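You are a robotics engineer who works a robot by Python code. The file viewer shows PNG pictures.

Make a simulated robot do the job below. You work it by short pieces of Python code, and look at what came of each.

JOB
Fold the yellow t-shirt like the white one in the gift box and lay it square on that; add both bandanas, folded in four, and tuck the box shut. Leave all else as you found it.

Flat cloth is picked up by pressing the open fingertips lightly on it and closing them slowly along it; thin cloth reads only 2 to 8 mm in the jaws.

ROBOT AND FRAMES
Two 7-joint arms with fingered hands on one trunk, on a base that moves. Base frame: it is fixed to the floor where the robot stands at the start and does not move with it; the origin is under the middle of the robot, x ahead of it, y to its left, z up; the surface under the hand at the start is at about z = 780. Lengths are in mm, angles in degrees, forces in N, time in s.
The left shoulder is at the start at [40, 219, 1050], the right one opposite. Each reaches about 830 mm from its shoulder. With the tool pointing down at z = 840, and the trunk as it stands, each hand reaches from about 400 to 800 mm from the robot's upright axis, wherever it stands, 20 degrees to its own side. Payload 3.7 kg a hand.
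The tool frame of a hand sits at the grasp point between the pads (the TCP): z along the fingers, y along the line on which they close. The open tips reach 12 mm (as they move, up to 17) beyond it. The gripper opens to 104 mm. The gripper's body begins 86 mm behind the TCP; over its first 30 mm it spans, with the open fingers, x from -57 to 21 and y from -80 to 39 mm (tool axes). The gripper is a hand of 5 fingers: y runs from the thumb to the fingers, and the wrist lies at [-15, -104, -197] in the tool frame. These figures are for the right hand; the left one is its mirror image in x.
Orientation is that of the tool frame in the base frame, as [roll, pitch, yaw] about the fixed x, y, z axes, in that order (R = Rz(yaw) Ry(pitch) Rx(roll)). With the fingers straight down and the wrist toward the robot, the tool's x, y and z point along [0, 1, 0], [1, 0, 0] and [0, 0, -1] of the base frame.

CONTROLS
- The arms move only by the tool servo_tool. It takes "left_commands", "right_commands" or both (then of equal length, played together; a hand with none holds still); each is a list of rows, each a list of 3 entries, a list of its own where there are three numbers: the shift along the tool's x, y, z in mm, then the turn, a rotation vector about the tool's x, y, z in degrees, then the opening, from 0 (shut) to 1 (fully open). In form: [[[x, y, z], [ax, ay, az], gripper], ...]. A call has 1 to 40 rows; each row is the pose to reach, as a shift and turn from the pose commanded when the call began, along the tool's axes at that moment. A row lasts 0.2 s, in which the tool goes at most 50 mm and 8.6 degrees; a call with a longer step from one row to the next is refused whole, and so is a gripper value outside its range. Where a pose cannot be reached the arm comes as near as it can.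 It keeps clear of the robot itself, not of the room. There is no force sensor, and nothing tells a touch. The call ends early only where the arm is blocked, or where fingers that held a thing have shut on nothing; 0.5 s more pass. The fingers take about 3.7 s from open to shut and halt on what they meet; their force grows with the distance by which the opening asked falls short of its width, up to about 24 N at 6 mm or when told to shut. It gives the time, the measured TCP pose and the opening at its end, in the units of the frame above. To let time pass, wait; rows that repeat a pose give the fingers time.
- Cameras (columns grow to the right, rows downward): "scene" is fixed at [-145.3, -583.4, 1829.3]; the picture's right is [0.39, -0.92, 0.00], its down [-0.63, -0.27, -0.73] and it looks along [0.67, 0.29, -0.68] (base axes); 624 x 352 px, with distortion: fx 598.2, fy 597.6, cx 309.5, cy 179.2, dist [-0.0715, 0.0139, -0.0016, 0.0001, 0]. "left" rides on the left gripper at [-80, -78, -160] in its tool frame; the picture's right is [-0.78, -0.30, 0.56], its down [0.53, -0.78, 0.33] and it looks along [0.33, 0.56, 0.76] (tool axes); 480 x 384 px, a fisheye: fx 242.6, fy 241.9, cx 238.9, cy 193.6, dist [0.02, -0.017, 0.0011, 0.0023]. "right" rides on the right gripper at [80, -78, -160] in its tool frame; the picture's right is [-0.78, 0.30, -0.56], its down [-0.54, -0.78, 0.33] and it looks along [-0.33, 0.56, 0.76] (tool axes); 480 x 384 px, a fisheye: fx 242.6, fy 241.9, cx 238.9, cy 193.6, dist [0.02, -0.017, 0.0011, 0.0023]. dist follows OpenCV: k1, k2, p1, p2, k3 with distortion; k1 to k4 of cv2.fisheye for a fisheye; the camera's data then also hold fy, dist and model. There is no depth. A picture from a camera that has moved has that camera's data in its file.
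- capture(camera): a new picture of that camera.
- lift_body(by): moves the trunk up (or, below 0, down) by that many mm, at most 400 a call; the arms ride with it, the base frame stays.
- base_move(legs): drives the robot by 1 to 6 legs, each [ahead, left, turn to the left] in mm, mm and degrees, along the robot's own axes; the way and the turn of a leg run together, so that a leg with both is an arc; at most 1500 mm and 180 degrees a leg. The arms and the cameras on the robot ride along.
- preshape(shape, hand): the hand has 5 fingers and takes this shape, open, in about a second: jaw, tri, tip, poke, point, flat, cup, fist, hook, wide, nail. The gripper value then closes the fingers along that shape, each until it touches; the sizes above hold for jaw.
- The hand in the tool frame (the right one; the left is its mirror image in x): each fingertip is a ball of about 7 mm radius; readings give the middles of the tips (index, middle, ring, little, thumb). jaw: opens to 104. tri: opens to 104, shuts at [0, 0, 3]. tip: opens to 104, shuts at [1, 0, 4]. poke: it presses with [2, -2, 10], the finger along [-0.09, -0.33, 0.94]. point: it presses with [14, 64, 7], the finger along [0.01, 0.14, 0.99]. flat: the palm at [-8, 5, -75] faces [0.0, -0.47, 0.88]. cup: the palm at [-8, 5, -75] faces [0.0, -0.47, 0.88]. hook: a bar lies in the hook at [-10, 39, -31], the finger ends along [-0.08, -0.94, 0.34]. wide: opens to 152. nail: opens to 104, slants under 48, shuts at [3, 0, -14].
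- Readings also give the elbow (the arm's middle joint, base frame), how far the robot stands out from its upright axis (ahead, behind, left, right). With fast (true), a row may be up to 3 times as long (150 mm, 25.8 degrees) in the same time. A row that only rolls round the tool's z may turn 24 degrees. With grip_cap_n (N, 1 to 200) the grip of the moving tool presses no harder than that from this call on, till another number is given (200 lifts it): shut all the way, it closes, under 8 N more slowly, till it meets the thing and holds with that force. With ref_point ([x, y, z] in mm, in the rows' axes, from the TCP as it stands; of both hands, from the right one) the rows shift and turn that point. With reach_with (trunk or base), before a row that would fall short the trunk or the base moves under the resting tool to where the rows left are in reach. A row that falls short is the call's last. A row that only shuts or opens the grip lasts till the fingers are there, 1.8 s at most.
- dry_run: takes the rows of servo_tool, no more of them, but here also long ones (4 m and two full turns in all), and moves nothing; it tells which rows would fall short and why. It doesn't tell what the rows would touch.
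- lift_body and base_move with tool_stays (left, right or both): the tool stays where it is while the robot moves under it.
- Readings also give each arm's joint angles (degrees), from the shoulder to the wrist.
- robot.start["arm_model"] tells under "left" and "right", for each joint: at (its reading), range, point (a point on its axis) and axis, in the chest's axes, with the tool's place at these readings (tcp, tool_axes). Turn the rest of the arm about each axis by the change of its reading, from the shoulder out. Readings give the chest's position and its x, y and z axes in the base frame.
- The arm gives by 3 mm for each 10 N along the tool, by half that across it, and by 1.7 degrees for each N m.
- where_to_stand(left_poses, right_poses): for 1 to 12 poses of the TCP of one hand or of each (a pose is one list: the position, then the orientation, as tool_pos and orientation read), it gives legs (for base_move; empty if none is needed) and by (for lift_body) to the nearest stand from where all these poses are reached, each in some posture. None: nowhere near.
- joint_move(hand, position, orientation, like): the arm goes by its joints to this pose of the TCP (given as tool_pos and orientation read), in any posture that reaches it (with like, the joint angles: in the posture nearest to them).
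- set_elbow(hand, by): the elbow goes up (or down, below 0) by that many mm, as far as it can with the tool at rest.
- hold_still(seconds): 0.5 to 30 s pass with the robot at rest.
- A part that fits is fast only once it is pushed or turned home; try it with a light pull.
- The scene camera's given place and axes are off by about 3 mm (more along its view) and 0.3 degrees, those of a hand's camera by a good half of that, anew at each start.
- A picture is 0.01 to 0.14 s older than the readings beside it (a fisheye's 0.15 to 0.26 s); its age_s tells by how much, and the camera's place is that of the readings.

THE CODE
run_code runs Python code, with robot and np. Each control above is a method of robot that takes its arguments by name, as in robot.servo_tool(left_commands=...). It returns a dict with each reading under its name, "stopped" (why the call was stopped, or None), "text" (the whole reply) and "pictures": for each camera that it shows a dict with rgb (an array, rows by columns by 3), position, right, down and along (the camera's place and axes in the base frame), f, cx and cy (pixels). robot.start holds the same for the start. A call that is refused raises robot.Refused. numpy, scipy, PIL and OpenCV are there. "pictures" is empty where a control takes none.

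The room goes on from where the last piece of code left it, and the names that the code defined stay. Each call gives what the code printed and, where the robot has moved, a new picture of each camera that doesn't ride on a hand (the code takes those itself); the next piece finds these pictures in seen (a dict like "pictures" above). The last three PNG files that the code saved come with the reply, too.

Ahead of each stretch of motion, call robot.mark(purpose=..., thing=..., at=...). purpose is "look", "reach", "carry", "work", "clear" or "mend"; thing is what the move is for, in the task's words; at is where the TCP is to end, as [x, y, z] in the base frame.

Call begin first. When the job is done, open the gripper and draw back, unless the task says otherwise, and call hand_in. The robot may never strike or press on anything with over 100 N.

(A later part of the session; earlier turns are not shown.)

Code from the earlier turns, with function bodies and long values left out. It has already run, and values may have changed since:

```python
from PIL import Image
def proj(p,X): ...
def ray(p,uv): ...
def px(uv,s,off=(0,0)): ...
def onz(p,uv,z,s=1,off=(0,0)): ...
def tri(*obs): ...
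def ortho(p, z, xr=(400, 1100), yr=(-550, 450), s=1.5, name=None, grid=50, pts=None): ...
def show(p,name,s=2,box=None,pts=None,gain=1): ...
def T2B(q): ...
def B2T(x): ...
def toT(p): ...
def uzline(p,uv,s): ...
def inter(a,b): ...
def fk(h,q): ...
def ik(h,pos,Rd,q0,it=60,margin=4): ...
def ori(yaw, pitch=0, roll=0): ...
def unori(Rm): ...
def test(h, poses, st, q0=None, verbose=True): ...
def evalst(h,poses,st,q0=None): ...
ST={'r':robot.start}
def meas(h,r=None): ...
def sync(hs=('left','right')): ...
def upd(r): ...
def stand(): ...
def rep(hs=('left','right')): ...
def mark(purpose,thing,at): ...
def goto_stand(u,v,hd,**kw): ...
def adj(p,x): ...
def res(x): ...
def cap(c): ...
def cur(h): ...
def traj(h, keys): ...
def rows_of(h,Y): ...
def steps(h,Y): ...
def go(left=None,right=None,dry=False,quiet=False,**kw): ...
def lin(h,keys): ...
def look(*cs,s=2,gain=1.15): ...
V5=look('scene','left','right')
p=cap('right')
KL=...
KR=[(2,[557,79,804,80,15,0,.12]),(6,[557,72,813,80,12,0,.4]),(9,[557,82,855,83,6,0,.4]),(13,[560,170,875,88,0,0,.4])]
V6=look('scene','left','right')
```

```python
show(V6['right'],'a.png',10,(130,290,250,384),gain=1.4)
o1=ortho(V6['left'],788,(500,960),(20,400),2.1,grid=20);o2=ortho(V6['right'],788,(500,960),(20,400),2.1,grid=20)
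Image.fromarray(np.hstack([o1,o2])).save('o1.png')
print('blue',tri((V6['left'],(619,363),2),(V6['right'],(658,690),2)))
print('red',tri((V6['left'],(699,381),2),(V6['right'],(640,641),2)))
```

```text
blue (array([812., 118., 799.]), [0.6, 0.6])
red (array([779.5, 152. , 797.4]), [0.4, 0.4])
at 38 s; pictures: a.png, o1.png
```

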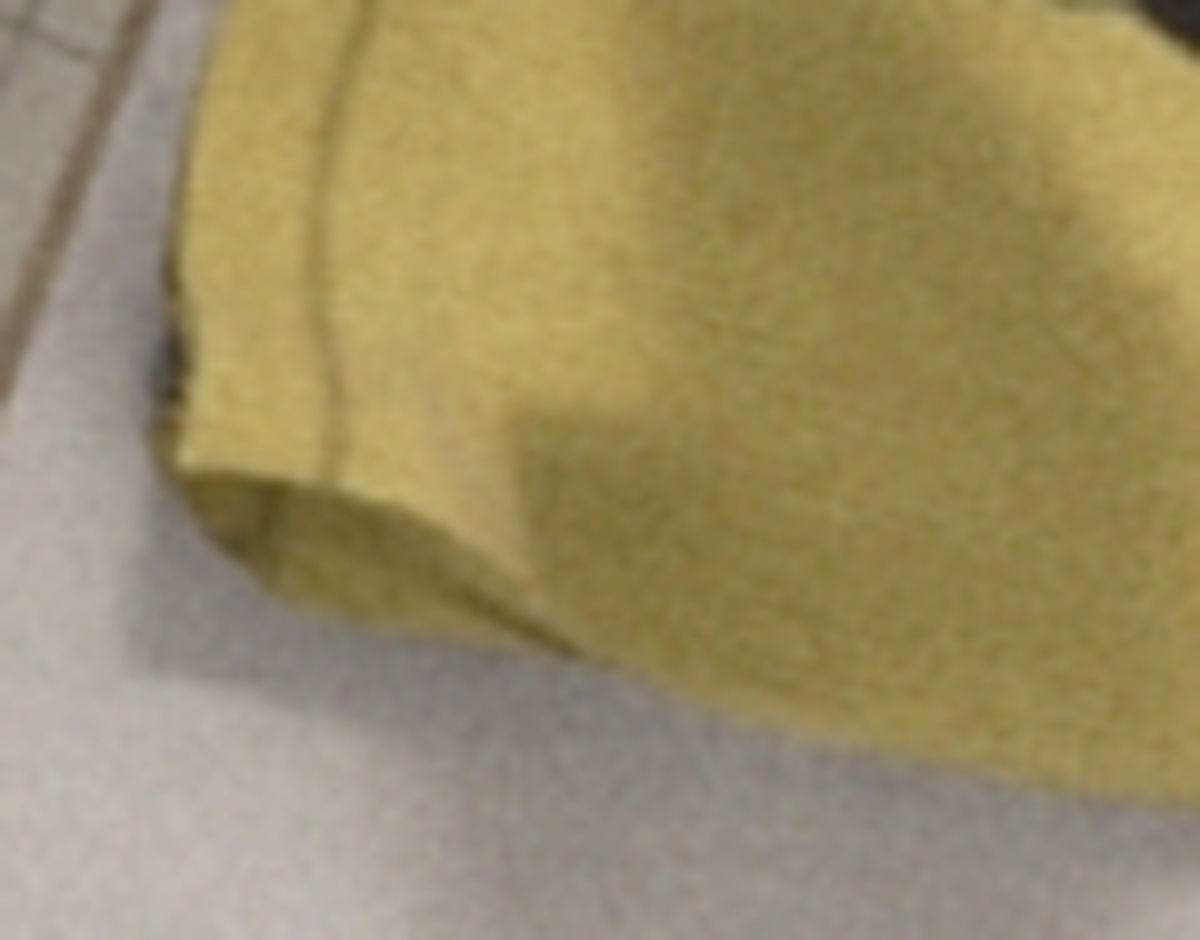

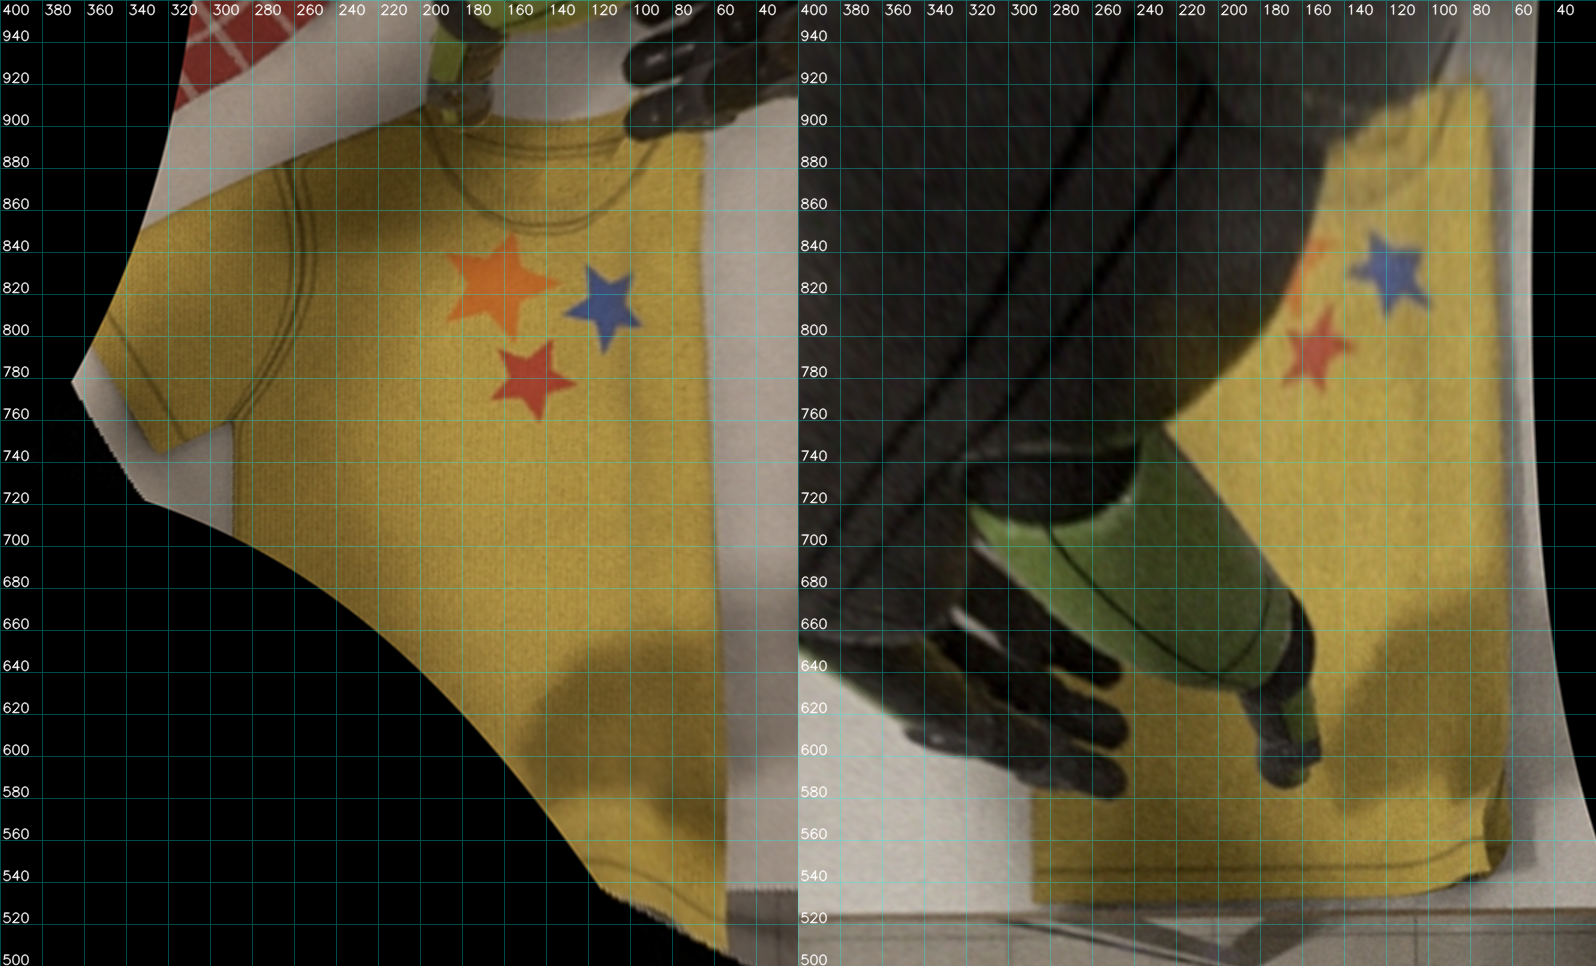

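```python
KL=[(4,[871,226,825,-88,0,2,.38]),(7,[871,232,785,-88,0,2,.38])]
KR=[(4,[566,220,828,88,0,0,.34]),(7,[566,226,790.5,88,0,0,.34])]
mark('reach','yellow t-shirt',(871,235,789))
r=go(KL,KR); print(r['left_fingertips'],r['right_fingertips'])
V7=look('left','right')
```

```text
t 39.3 stopped None stand [ 249.5  227.9  -14.9 1109.2]
  left [870.5 234.4 789. ] [-87.9   0.4   2. ] w 40.3 | meas-cmd [-0.5  2.4  4. ] q [ 72  33 -79  58 107 -59 -60] elb [ 637.  510. 1027.]
  right [564.5 229.8 794.1] [88.2  0.1 -0.1] w 36.6 | meas-cmd [-1.5  3.8  3.6] q [ 46  15 -65 110  66 -77 -24] elb [ 437. -116.  899.]
  wall 7s
[[-6.8, 26.6, 3.8], [10.2, 27.5, 4.1], [26.9, 27.6, 0.7], [42.6, 28.9, -11.9], [-0.4, -27.9, 3.3]] [[6.8, 24.3, 3.9], [-11.0, 24.8, 3.1], [-28.6, 25.3, -0.3], [-43.0, 28.5, -11.4], [-0.3, -25.9, 2.3]]
at 39 s; pictures: scene, left.png, right.png
```

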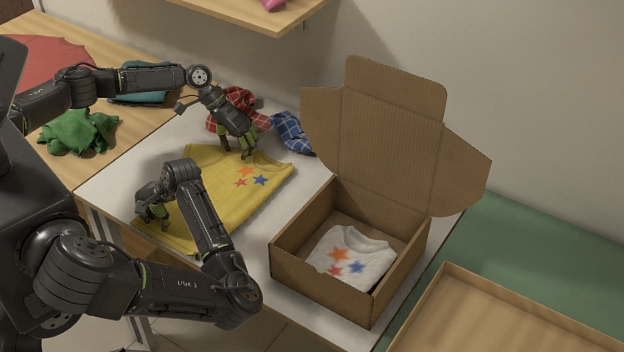

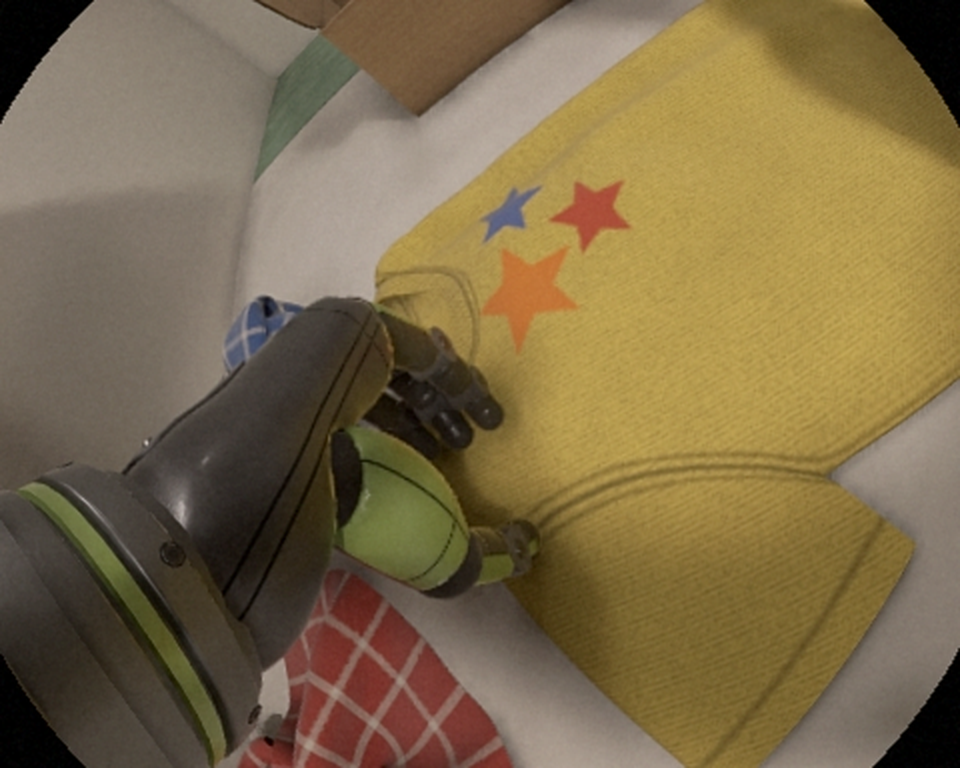

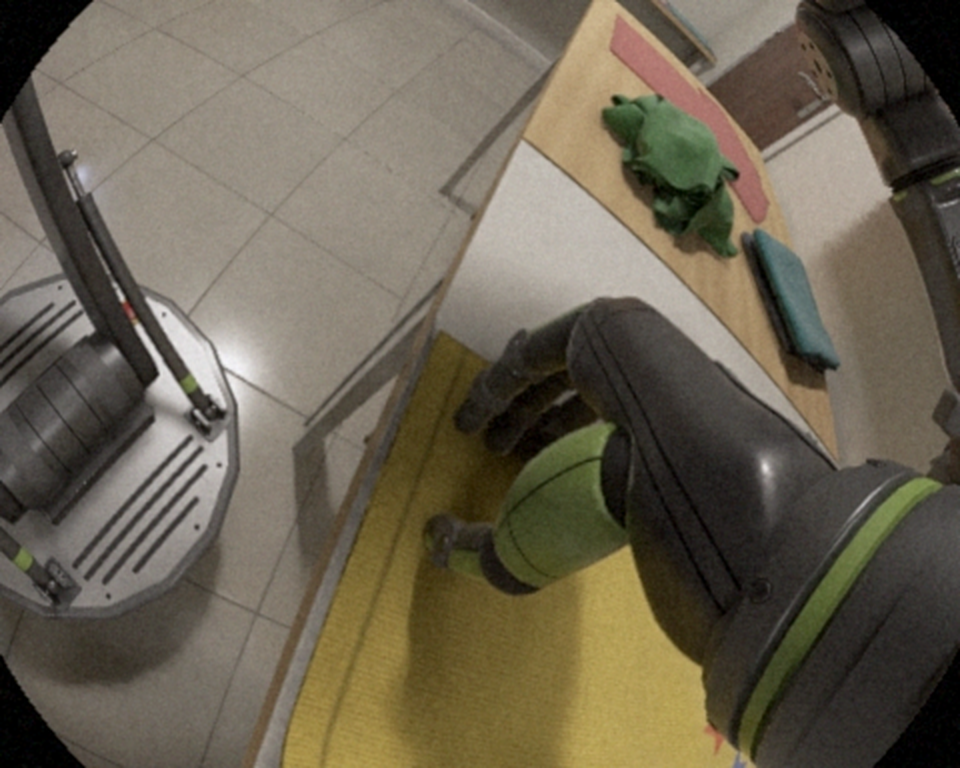

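```python
def close(hs,n=9,dz=0,hold=1):
    a={}
    for h in hs:
        c=cur(h); e=c.copy(); e[6]=0; e[2]+=dz
        a[h]=lin(h,[(n,e),(n+hold,e)])
    r=go(**a)
    for h in hs: print(h,r[h+'_fingertips'])
    return r
mark('work','yellow t-shirt',(871,235,789))
close(['left','right'])
V8=look('left','right')
```

```text
t 42.9 stopped None stand [ 249.5  227.9  -14.9 1109.1]
  left [870.  234.4 789. ] [-87.9   0.4   1.9] w 5.6 | meas-cmd [-1.   2.4  4. ] q [ 72  33 -79  58 107 -59 -60] elb [ 637.  510. 1027.]
  right [564.2 229.9 793.3] [88.3  0.1  0. ] w 7.3 | meas-cmd [-1.8  3.9  2.8] q [ 46  15 -65 110  66 -77 -24] elb [ 436. -117.  898.]
  wall 52s
left [[-4.0, 11.2, 4.3], [10.4, 9.2, 3.1], [26.8, 6.5, 1.0], [42.8, 7.7, -11.6], [-0.4, -2.0, 0.0]]
right [[5.4, 11.6, 2.3], [-11.0, 7.8, 3.2], [-27.4, 5.2, -0.2], [-43.2, 7.7, -12.2], [1.0, -2.3, -0.1]]
at 43 s; pictures: scene, left.png, right.png
```

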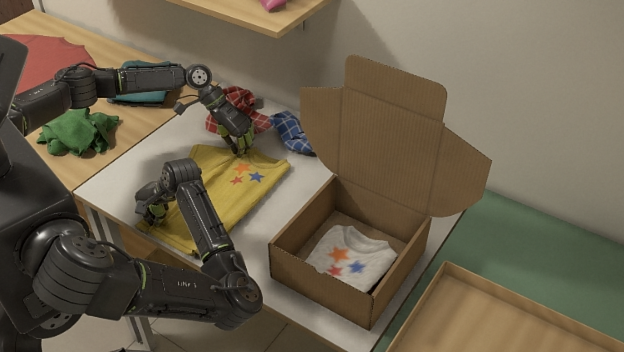

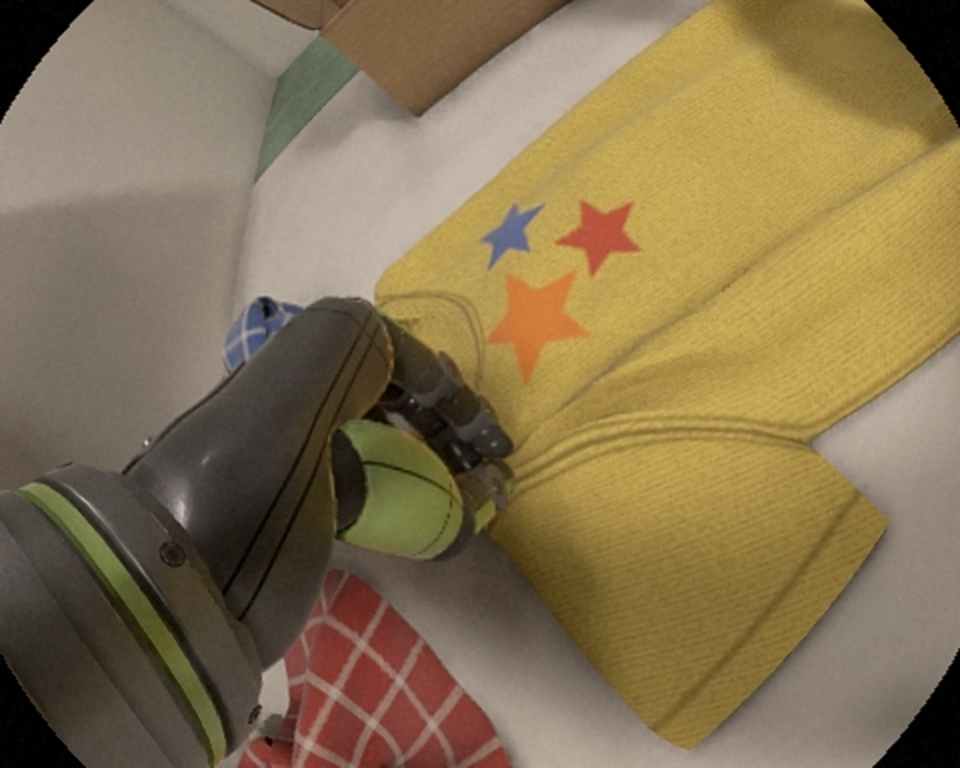

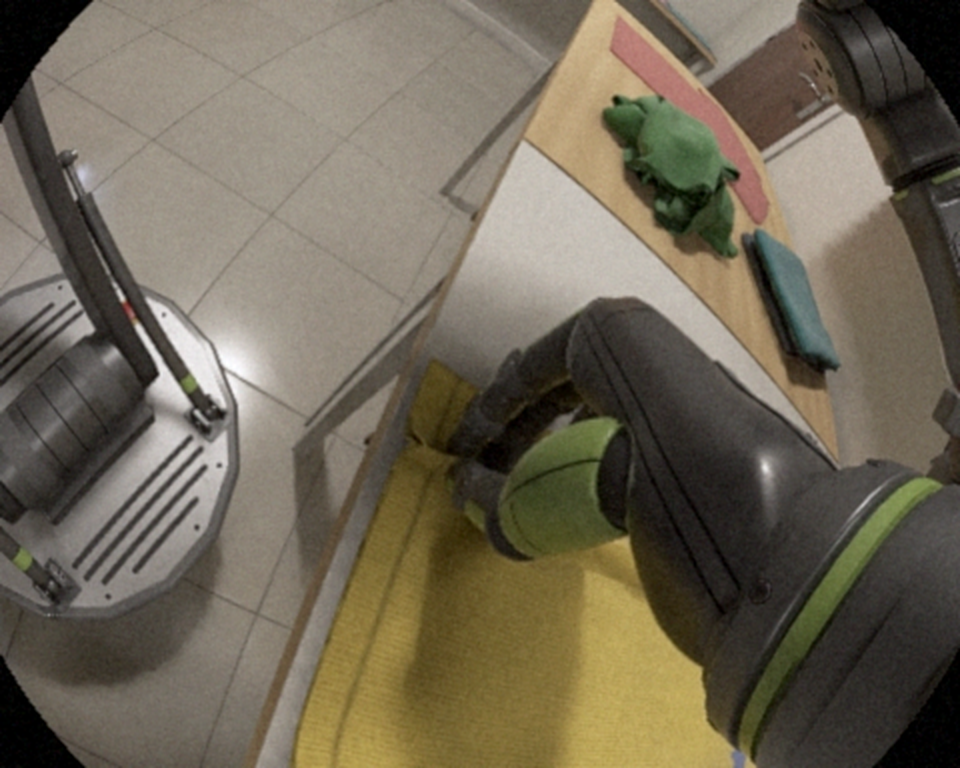

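```python
KL=[(3,[872,218,820,-88,0,4,0]),(11,[874,122,920,-88,0,14,0])]
KR=[(3,[565,213,824,88,-3,0,0]),(11,[565,120,920,88,-20,0,0])]
go(KL,KR,dry=True)
mark('work','yellow t-shirt',(874,124,920))
go(KL,KR)
V9=look('scene','left','right')
```

```text
{'left': (np.float64(22.3), np.float64(1.6)), 'right': (np.float64(21.5), np.float64(2.8))}
every row is in reach
left fingertips at the last pose, as now bent (base frame): [[877.0, -48.0, 916.0], [891.0, -47.0, 920.0], [906.0, -46.0, 928.0], [919.0, -49.0, 943.0], [881.0, -35.0, 921.0]]
right fingertips at the last pose, as now bent (base frame): [[574.0, 28.0, 914.0], [589.0, 22.0, 915.0], [605.0, 17.0, 919.0], [621.0, 19.0, 930.0], [575.0, 16.0, 922.0]]
t 45.8 stopped None stand [ 249.5  227.9  -14.9 1109.6]
  left [873.1 124.9 921.3] [-87.9   0.1  14.1] w 1.3 | meas-cmd [-0.9  2.9  1.3] q [ 86  25 -82  68  94 -56 -38] elb [ 657.  462. 1095.]
  right [563.7 122.7 920.9] [ 88.3 -20.2   0.3] w 6.9 | meas-cmd [-1.3  2.7  0.9] q [ 72  20 -64 116  86 -98 -12] elb [ 490. -162. 1024.]
  wall 54s
at 46 s; pictures: scene, scene_z.png, left.png, right.png
```

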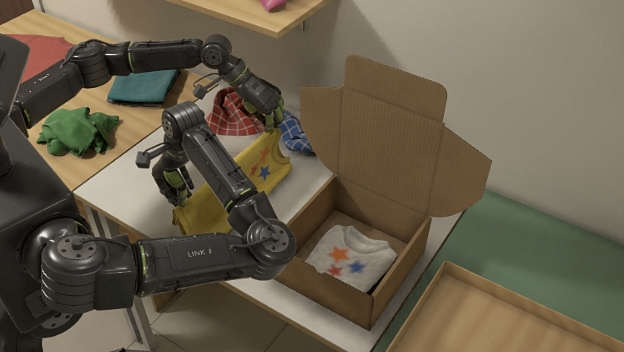

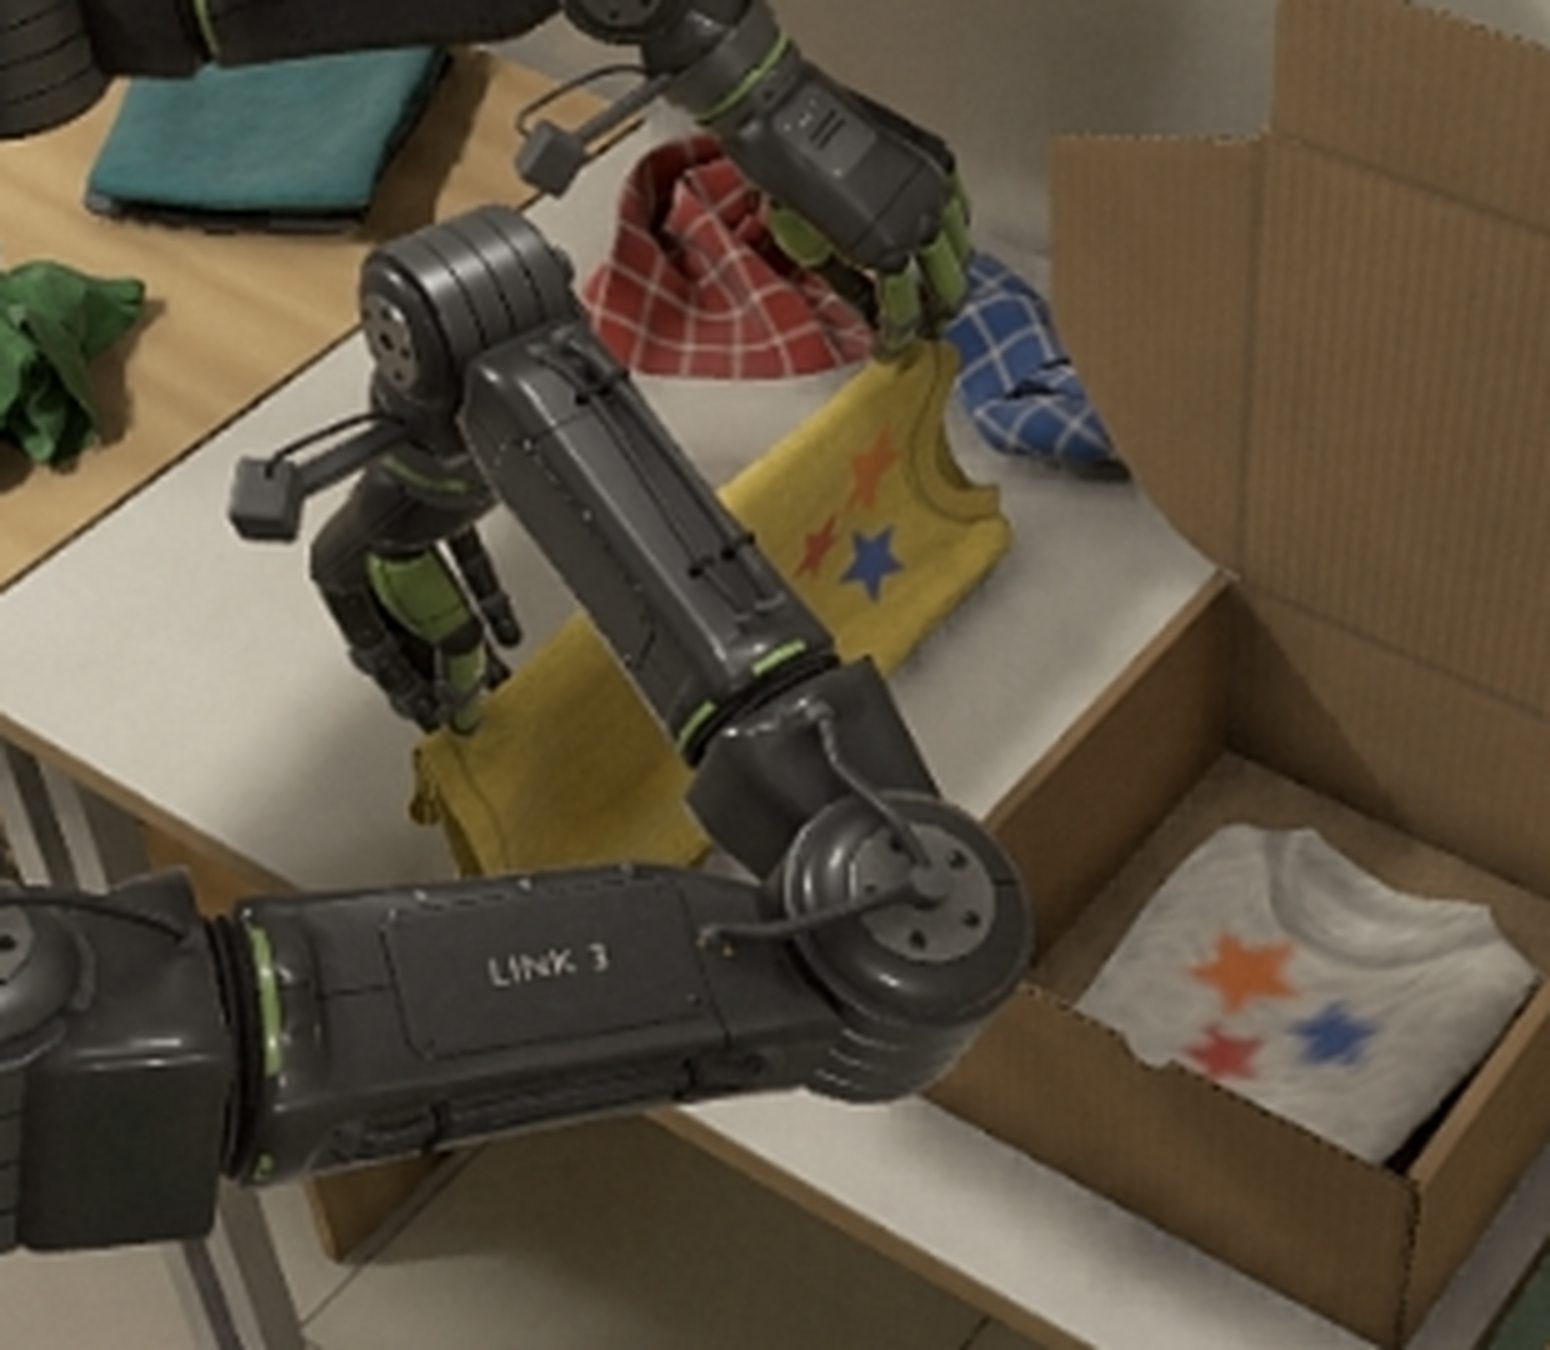

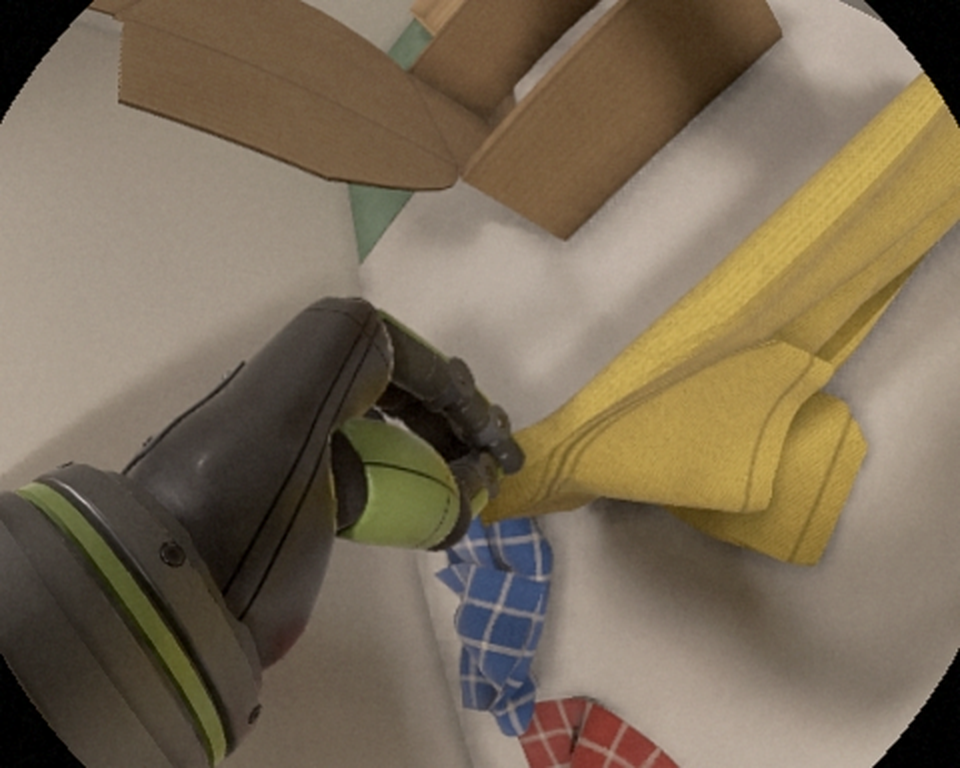

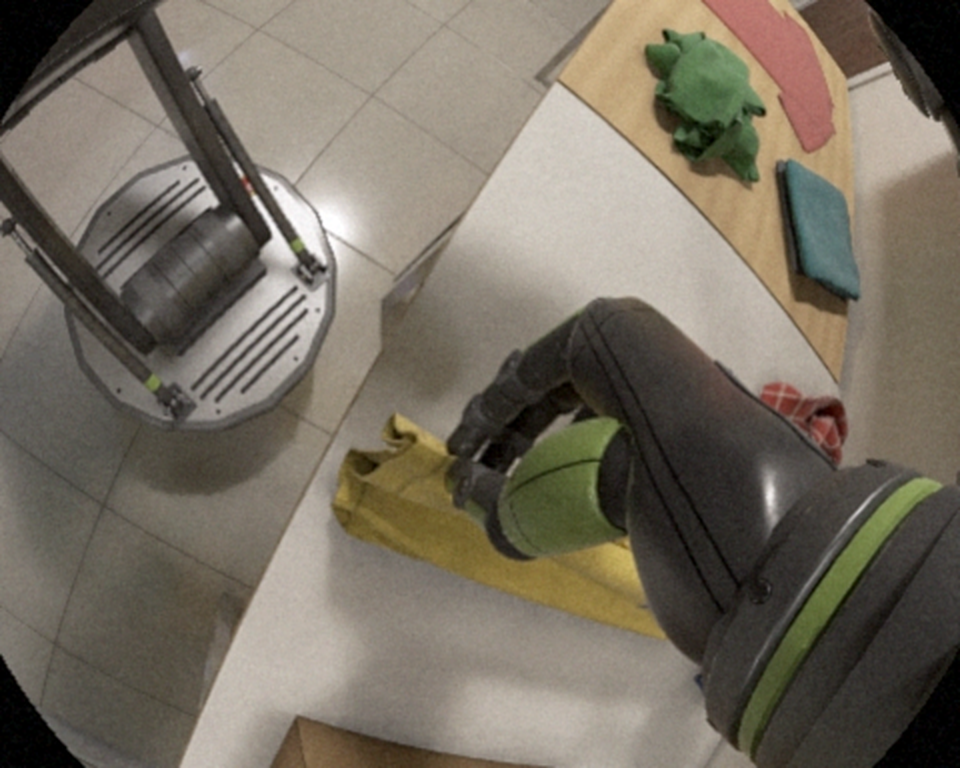

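```python
p=V9['left']; print(p['position'])
for uv in [(768,510),(832,372),(778,340)]:
    print(uv,[onz(p,uv,z,2).round() for z in (790,810,830,860)])
for uv in [(818,564),(866,450)]: print(uv,onz(p,uv,784,2).round())
show(p,'a.png',6,(210,140,460,300),gain=1.3)
show(V9['right'],'b.png',9,(150,190,290,300),gain=1.3)
print(ST['r']['left_fingertips'])
```

```text
[ 753.73981045  199.09198412 1056.4       ]
(768, 510) [array([811., 174., 790.]), array([807., 176., 810.]), array([802., 178., 830.]), array([796., 180., 860.])]
(832, 372) [array([743., 131., 790.]), array([744., 136., 810.]), array([745., 142., 830.]), array([746., 149., 860.])]
(778, 340) [array([758.,  98., 790.]), array([758., 106., 810.]), array([758., 113., 830.]), array([757., 125., 860.])]
(818, 564) [800. 213. 784.]
(866, 450) [750. 175. 784.]
[[-8.4, 3.2, 3.4], [10.9, 7.7, 2.9], [26.8, 3.2, -0.5], [43.3, 5.4, -12.5], [0.6, 3.9, -2.2]]
at 46 s; pictures: a.png, b.png
```

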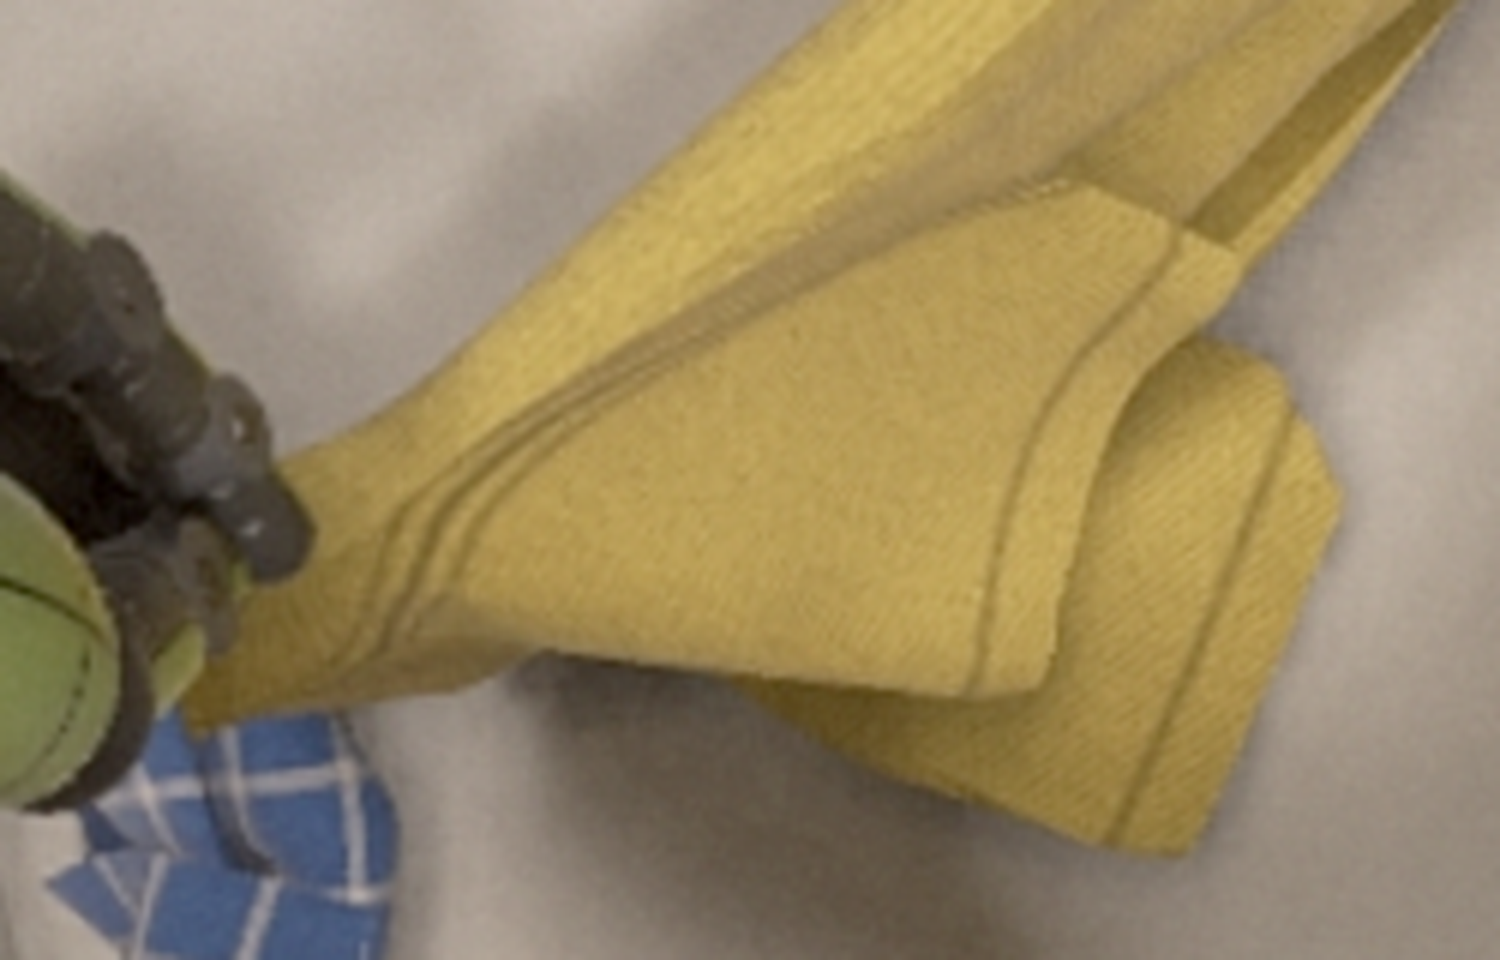

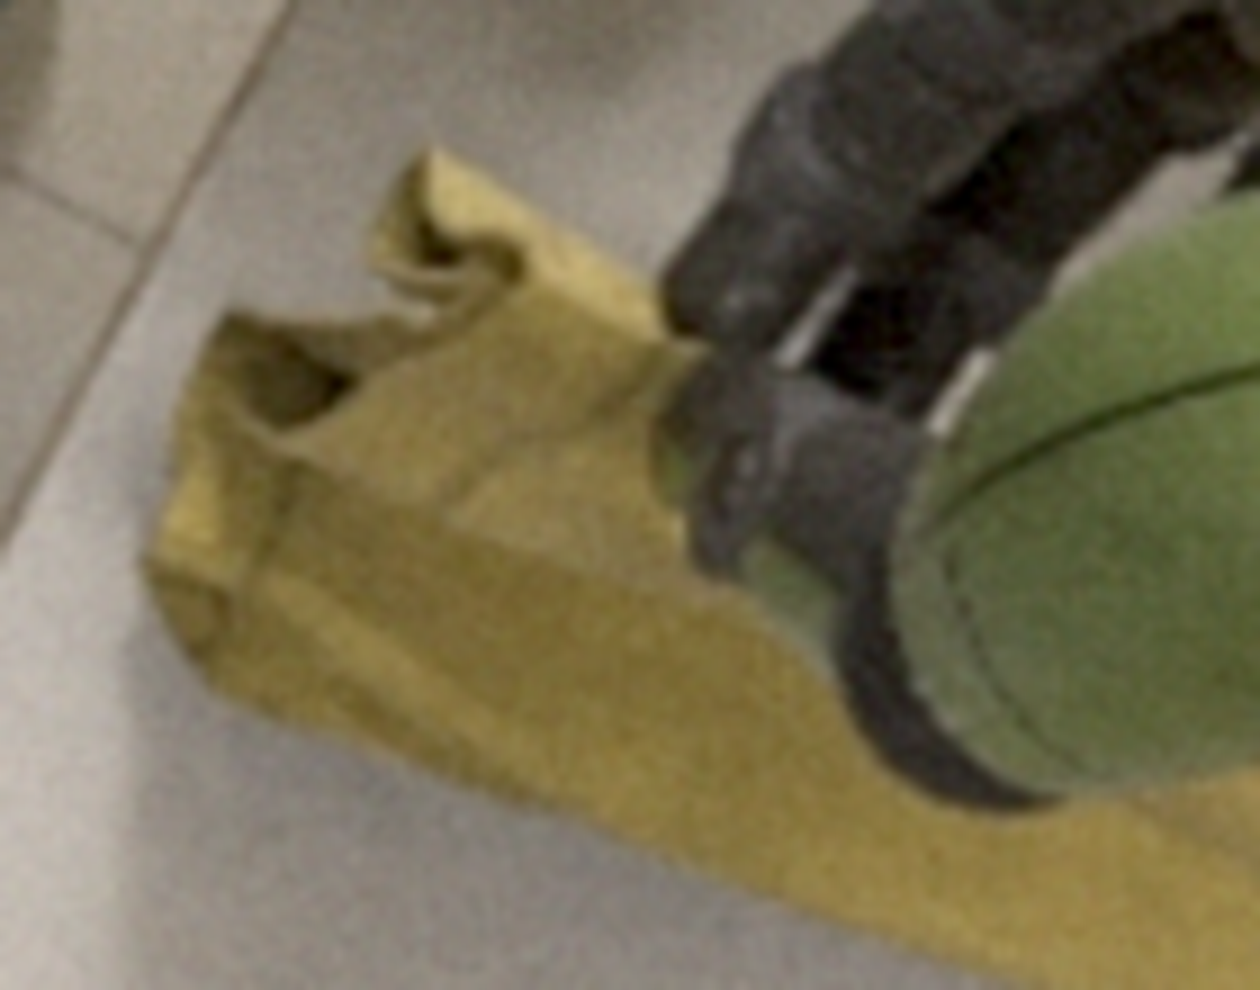

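```python
KL=[(5,[872,108,943,-88,0,14,0])]
KR=[(5,[565,112,932,88,-25,0,0])]
mark('work','yellow t-shirt',(872,110,943))
go(KL,KR)
p=cap('left');show(p,'a.png',5,(210,120,460,300),gain=1.3);print(ST['r']['left_fingertips'])
```

```text
t 47.9 stopped None stand [ 249.5  227.9  -14.9 1110.1]
  left [871.2 110.9 944.1] [-87.8   0.2  14.1] w 1.3 | meas-cmd [-0.8  2.9  1.1] q [ 89  23 -81  66  95 -58 -37] elb [ 659.  451. 1107.]
  right [563.7 114.9 933. ] [ 88.3 -25.2  -0. ] w 6.9 | meas-cmd [-1.3  2.9  1. ] q [ 78  19 -68 115  89 -99 -10] elb [ 498. -160. 1054.]
  wall 14s
[[-8.4, 3.2, 3.4], [10.9, 7.7, 2.9], [26.8, 3.2, -0.5], [43.3, 5.4, -12.5], [0.6, 3.9, -2.2]]
at 48 s; pictures: scene, a.png
```

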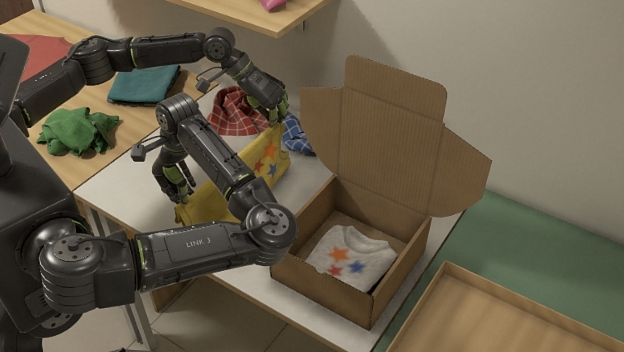

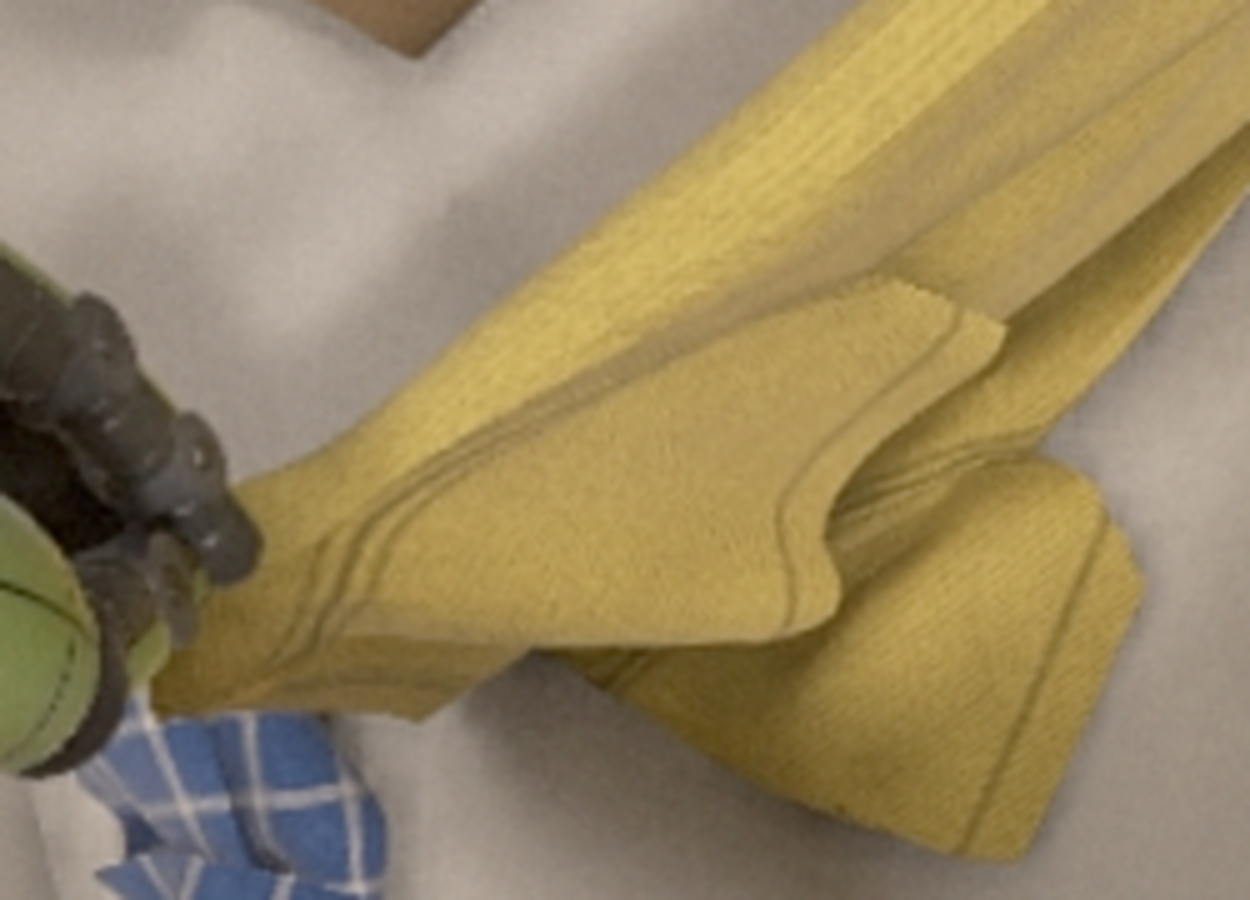

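```python
KL=[(5,[872,162,895,-88,5,11,0]),(10,[872,208,842,-88,12,6,0]),(15,[872,246,801,-88,15,3,0])]
KR=[(5,[565,160,882,88,-35,0,0]),(10,[565,205,828,88,-42,0,0]),(15,[565,246,803,88,-35,0,0])]
go(KL,KR,dry=True)
mark('work','yellow t-shirt',(872,248,801))
go(KL,KR)
V10=look('scene','left','right')
```

```text
{'left': (np.float64(17.2), np.float64(1.9)), 'right': (np.float64(16.5), np.float64(2.3))}
every row is in reach
left fingertips at the last pose, as now bent (base frame): [[894.0, 83.0, 800.0], [912.0, 76.0, 801.0], [928.0, 79.0, 804.0], [944.0, 78.0, 817.0], [902.0, 82.0, 805.0]]
right fingertips at the last pose, as now bent (base frame): [[596.0, 150.0, 795.0], [611.0, 144.0, 796.0], [628.0, 139.0, 800.0], [644.0, 144.0, 809.0], [598.0, 140.0, 805.0]]
t 52.6 stopped None stand [ 249.5  227.9  -14.9 1109.3]
  left [871.2 248.7 801.6] [-87.6  14.9   2.9] w 1.3 | meas-cmd [-0.8  2.7  0.6] q [ 64  39 -68  61 117 -56 -72] elb [ 616.  546. 1003.]
  right [563.3 248.1 803.5] [ 88.1 -35.3   0.1] w 6.9 | meas-cmd [-1.7  2.1  0.5] q [ 73  -7 -90  93  73 -91  -3] elb [ 535.  -16. 1019.]
  wall 48s
at 53 s; pictures: scene, scene_z.png, left.png, right.png
```

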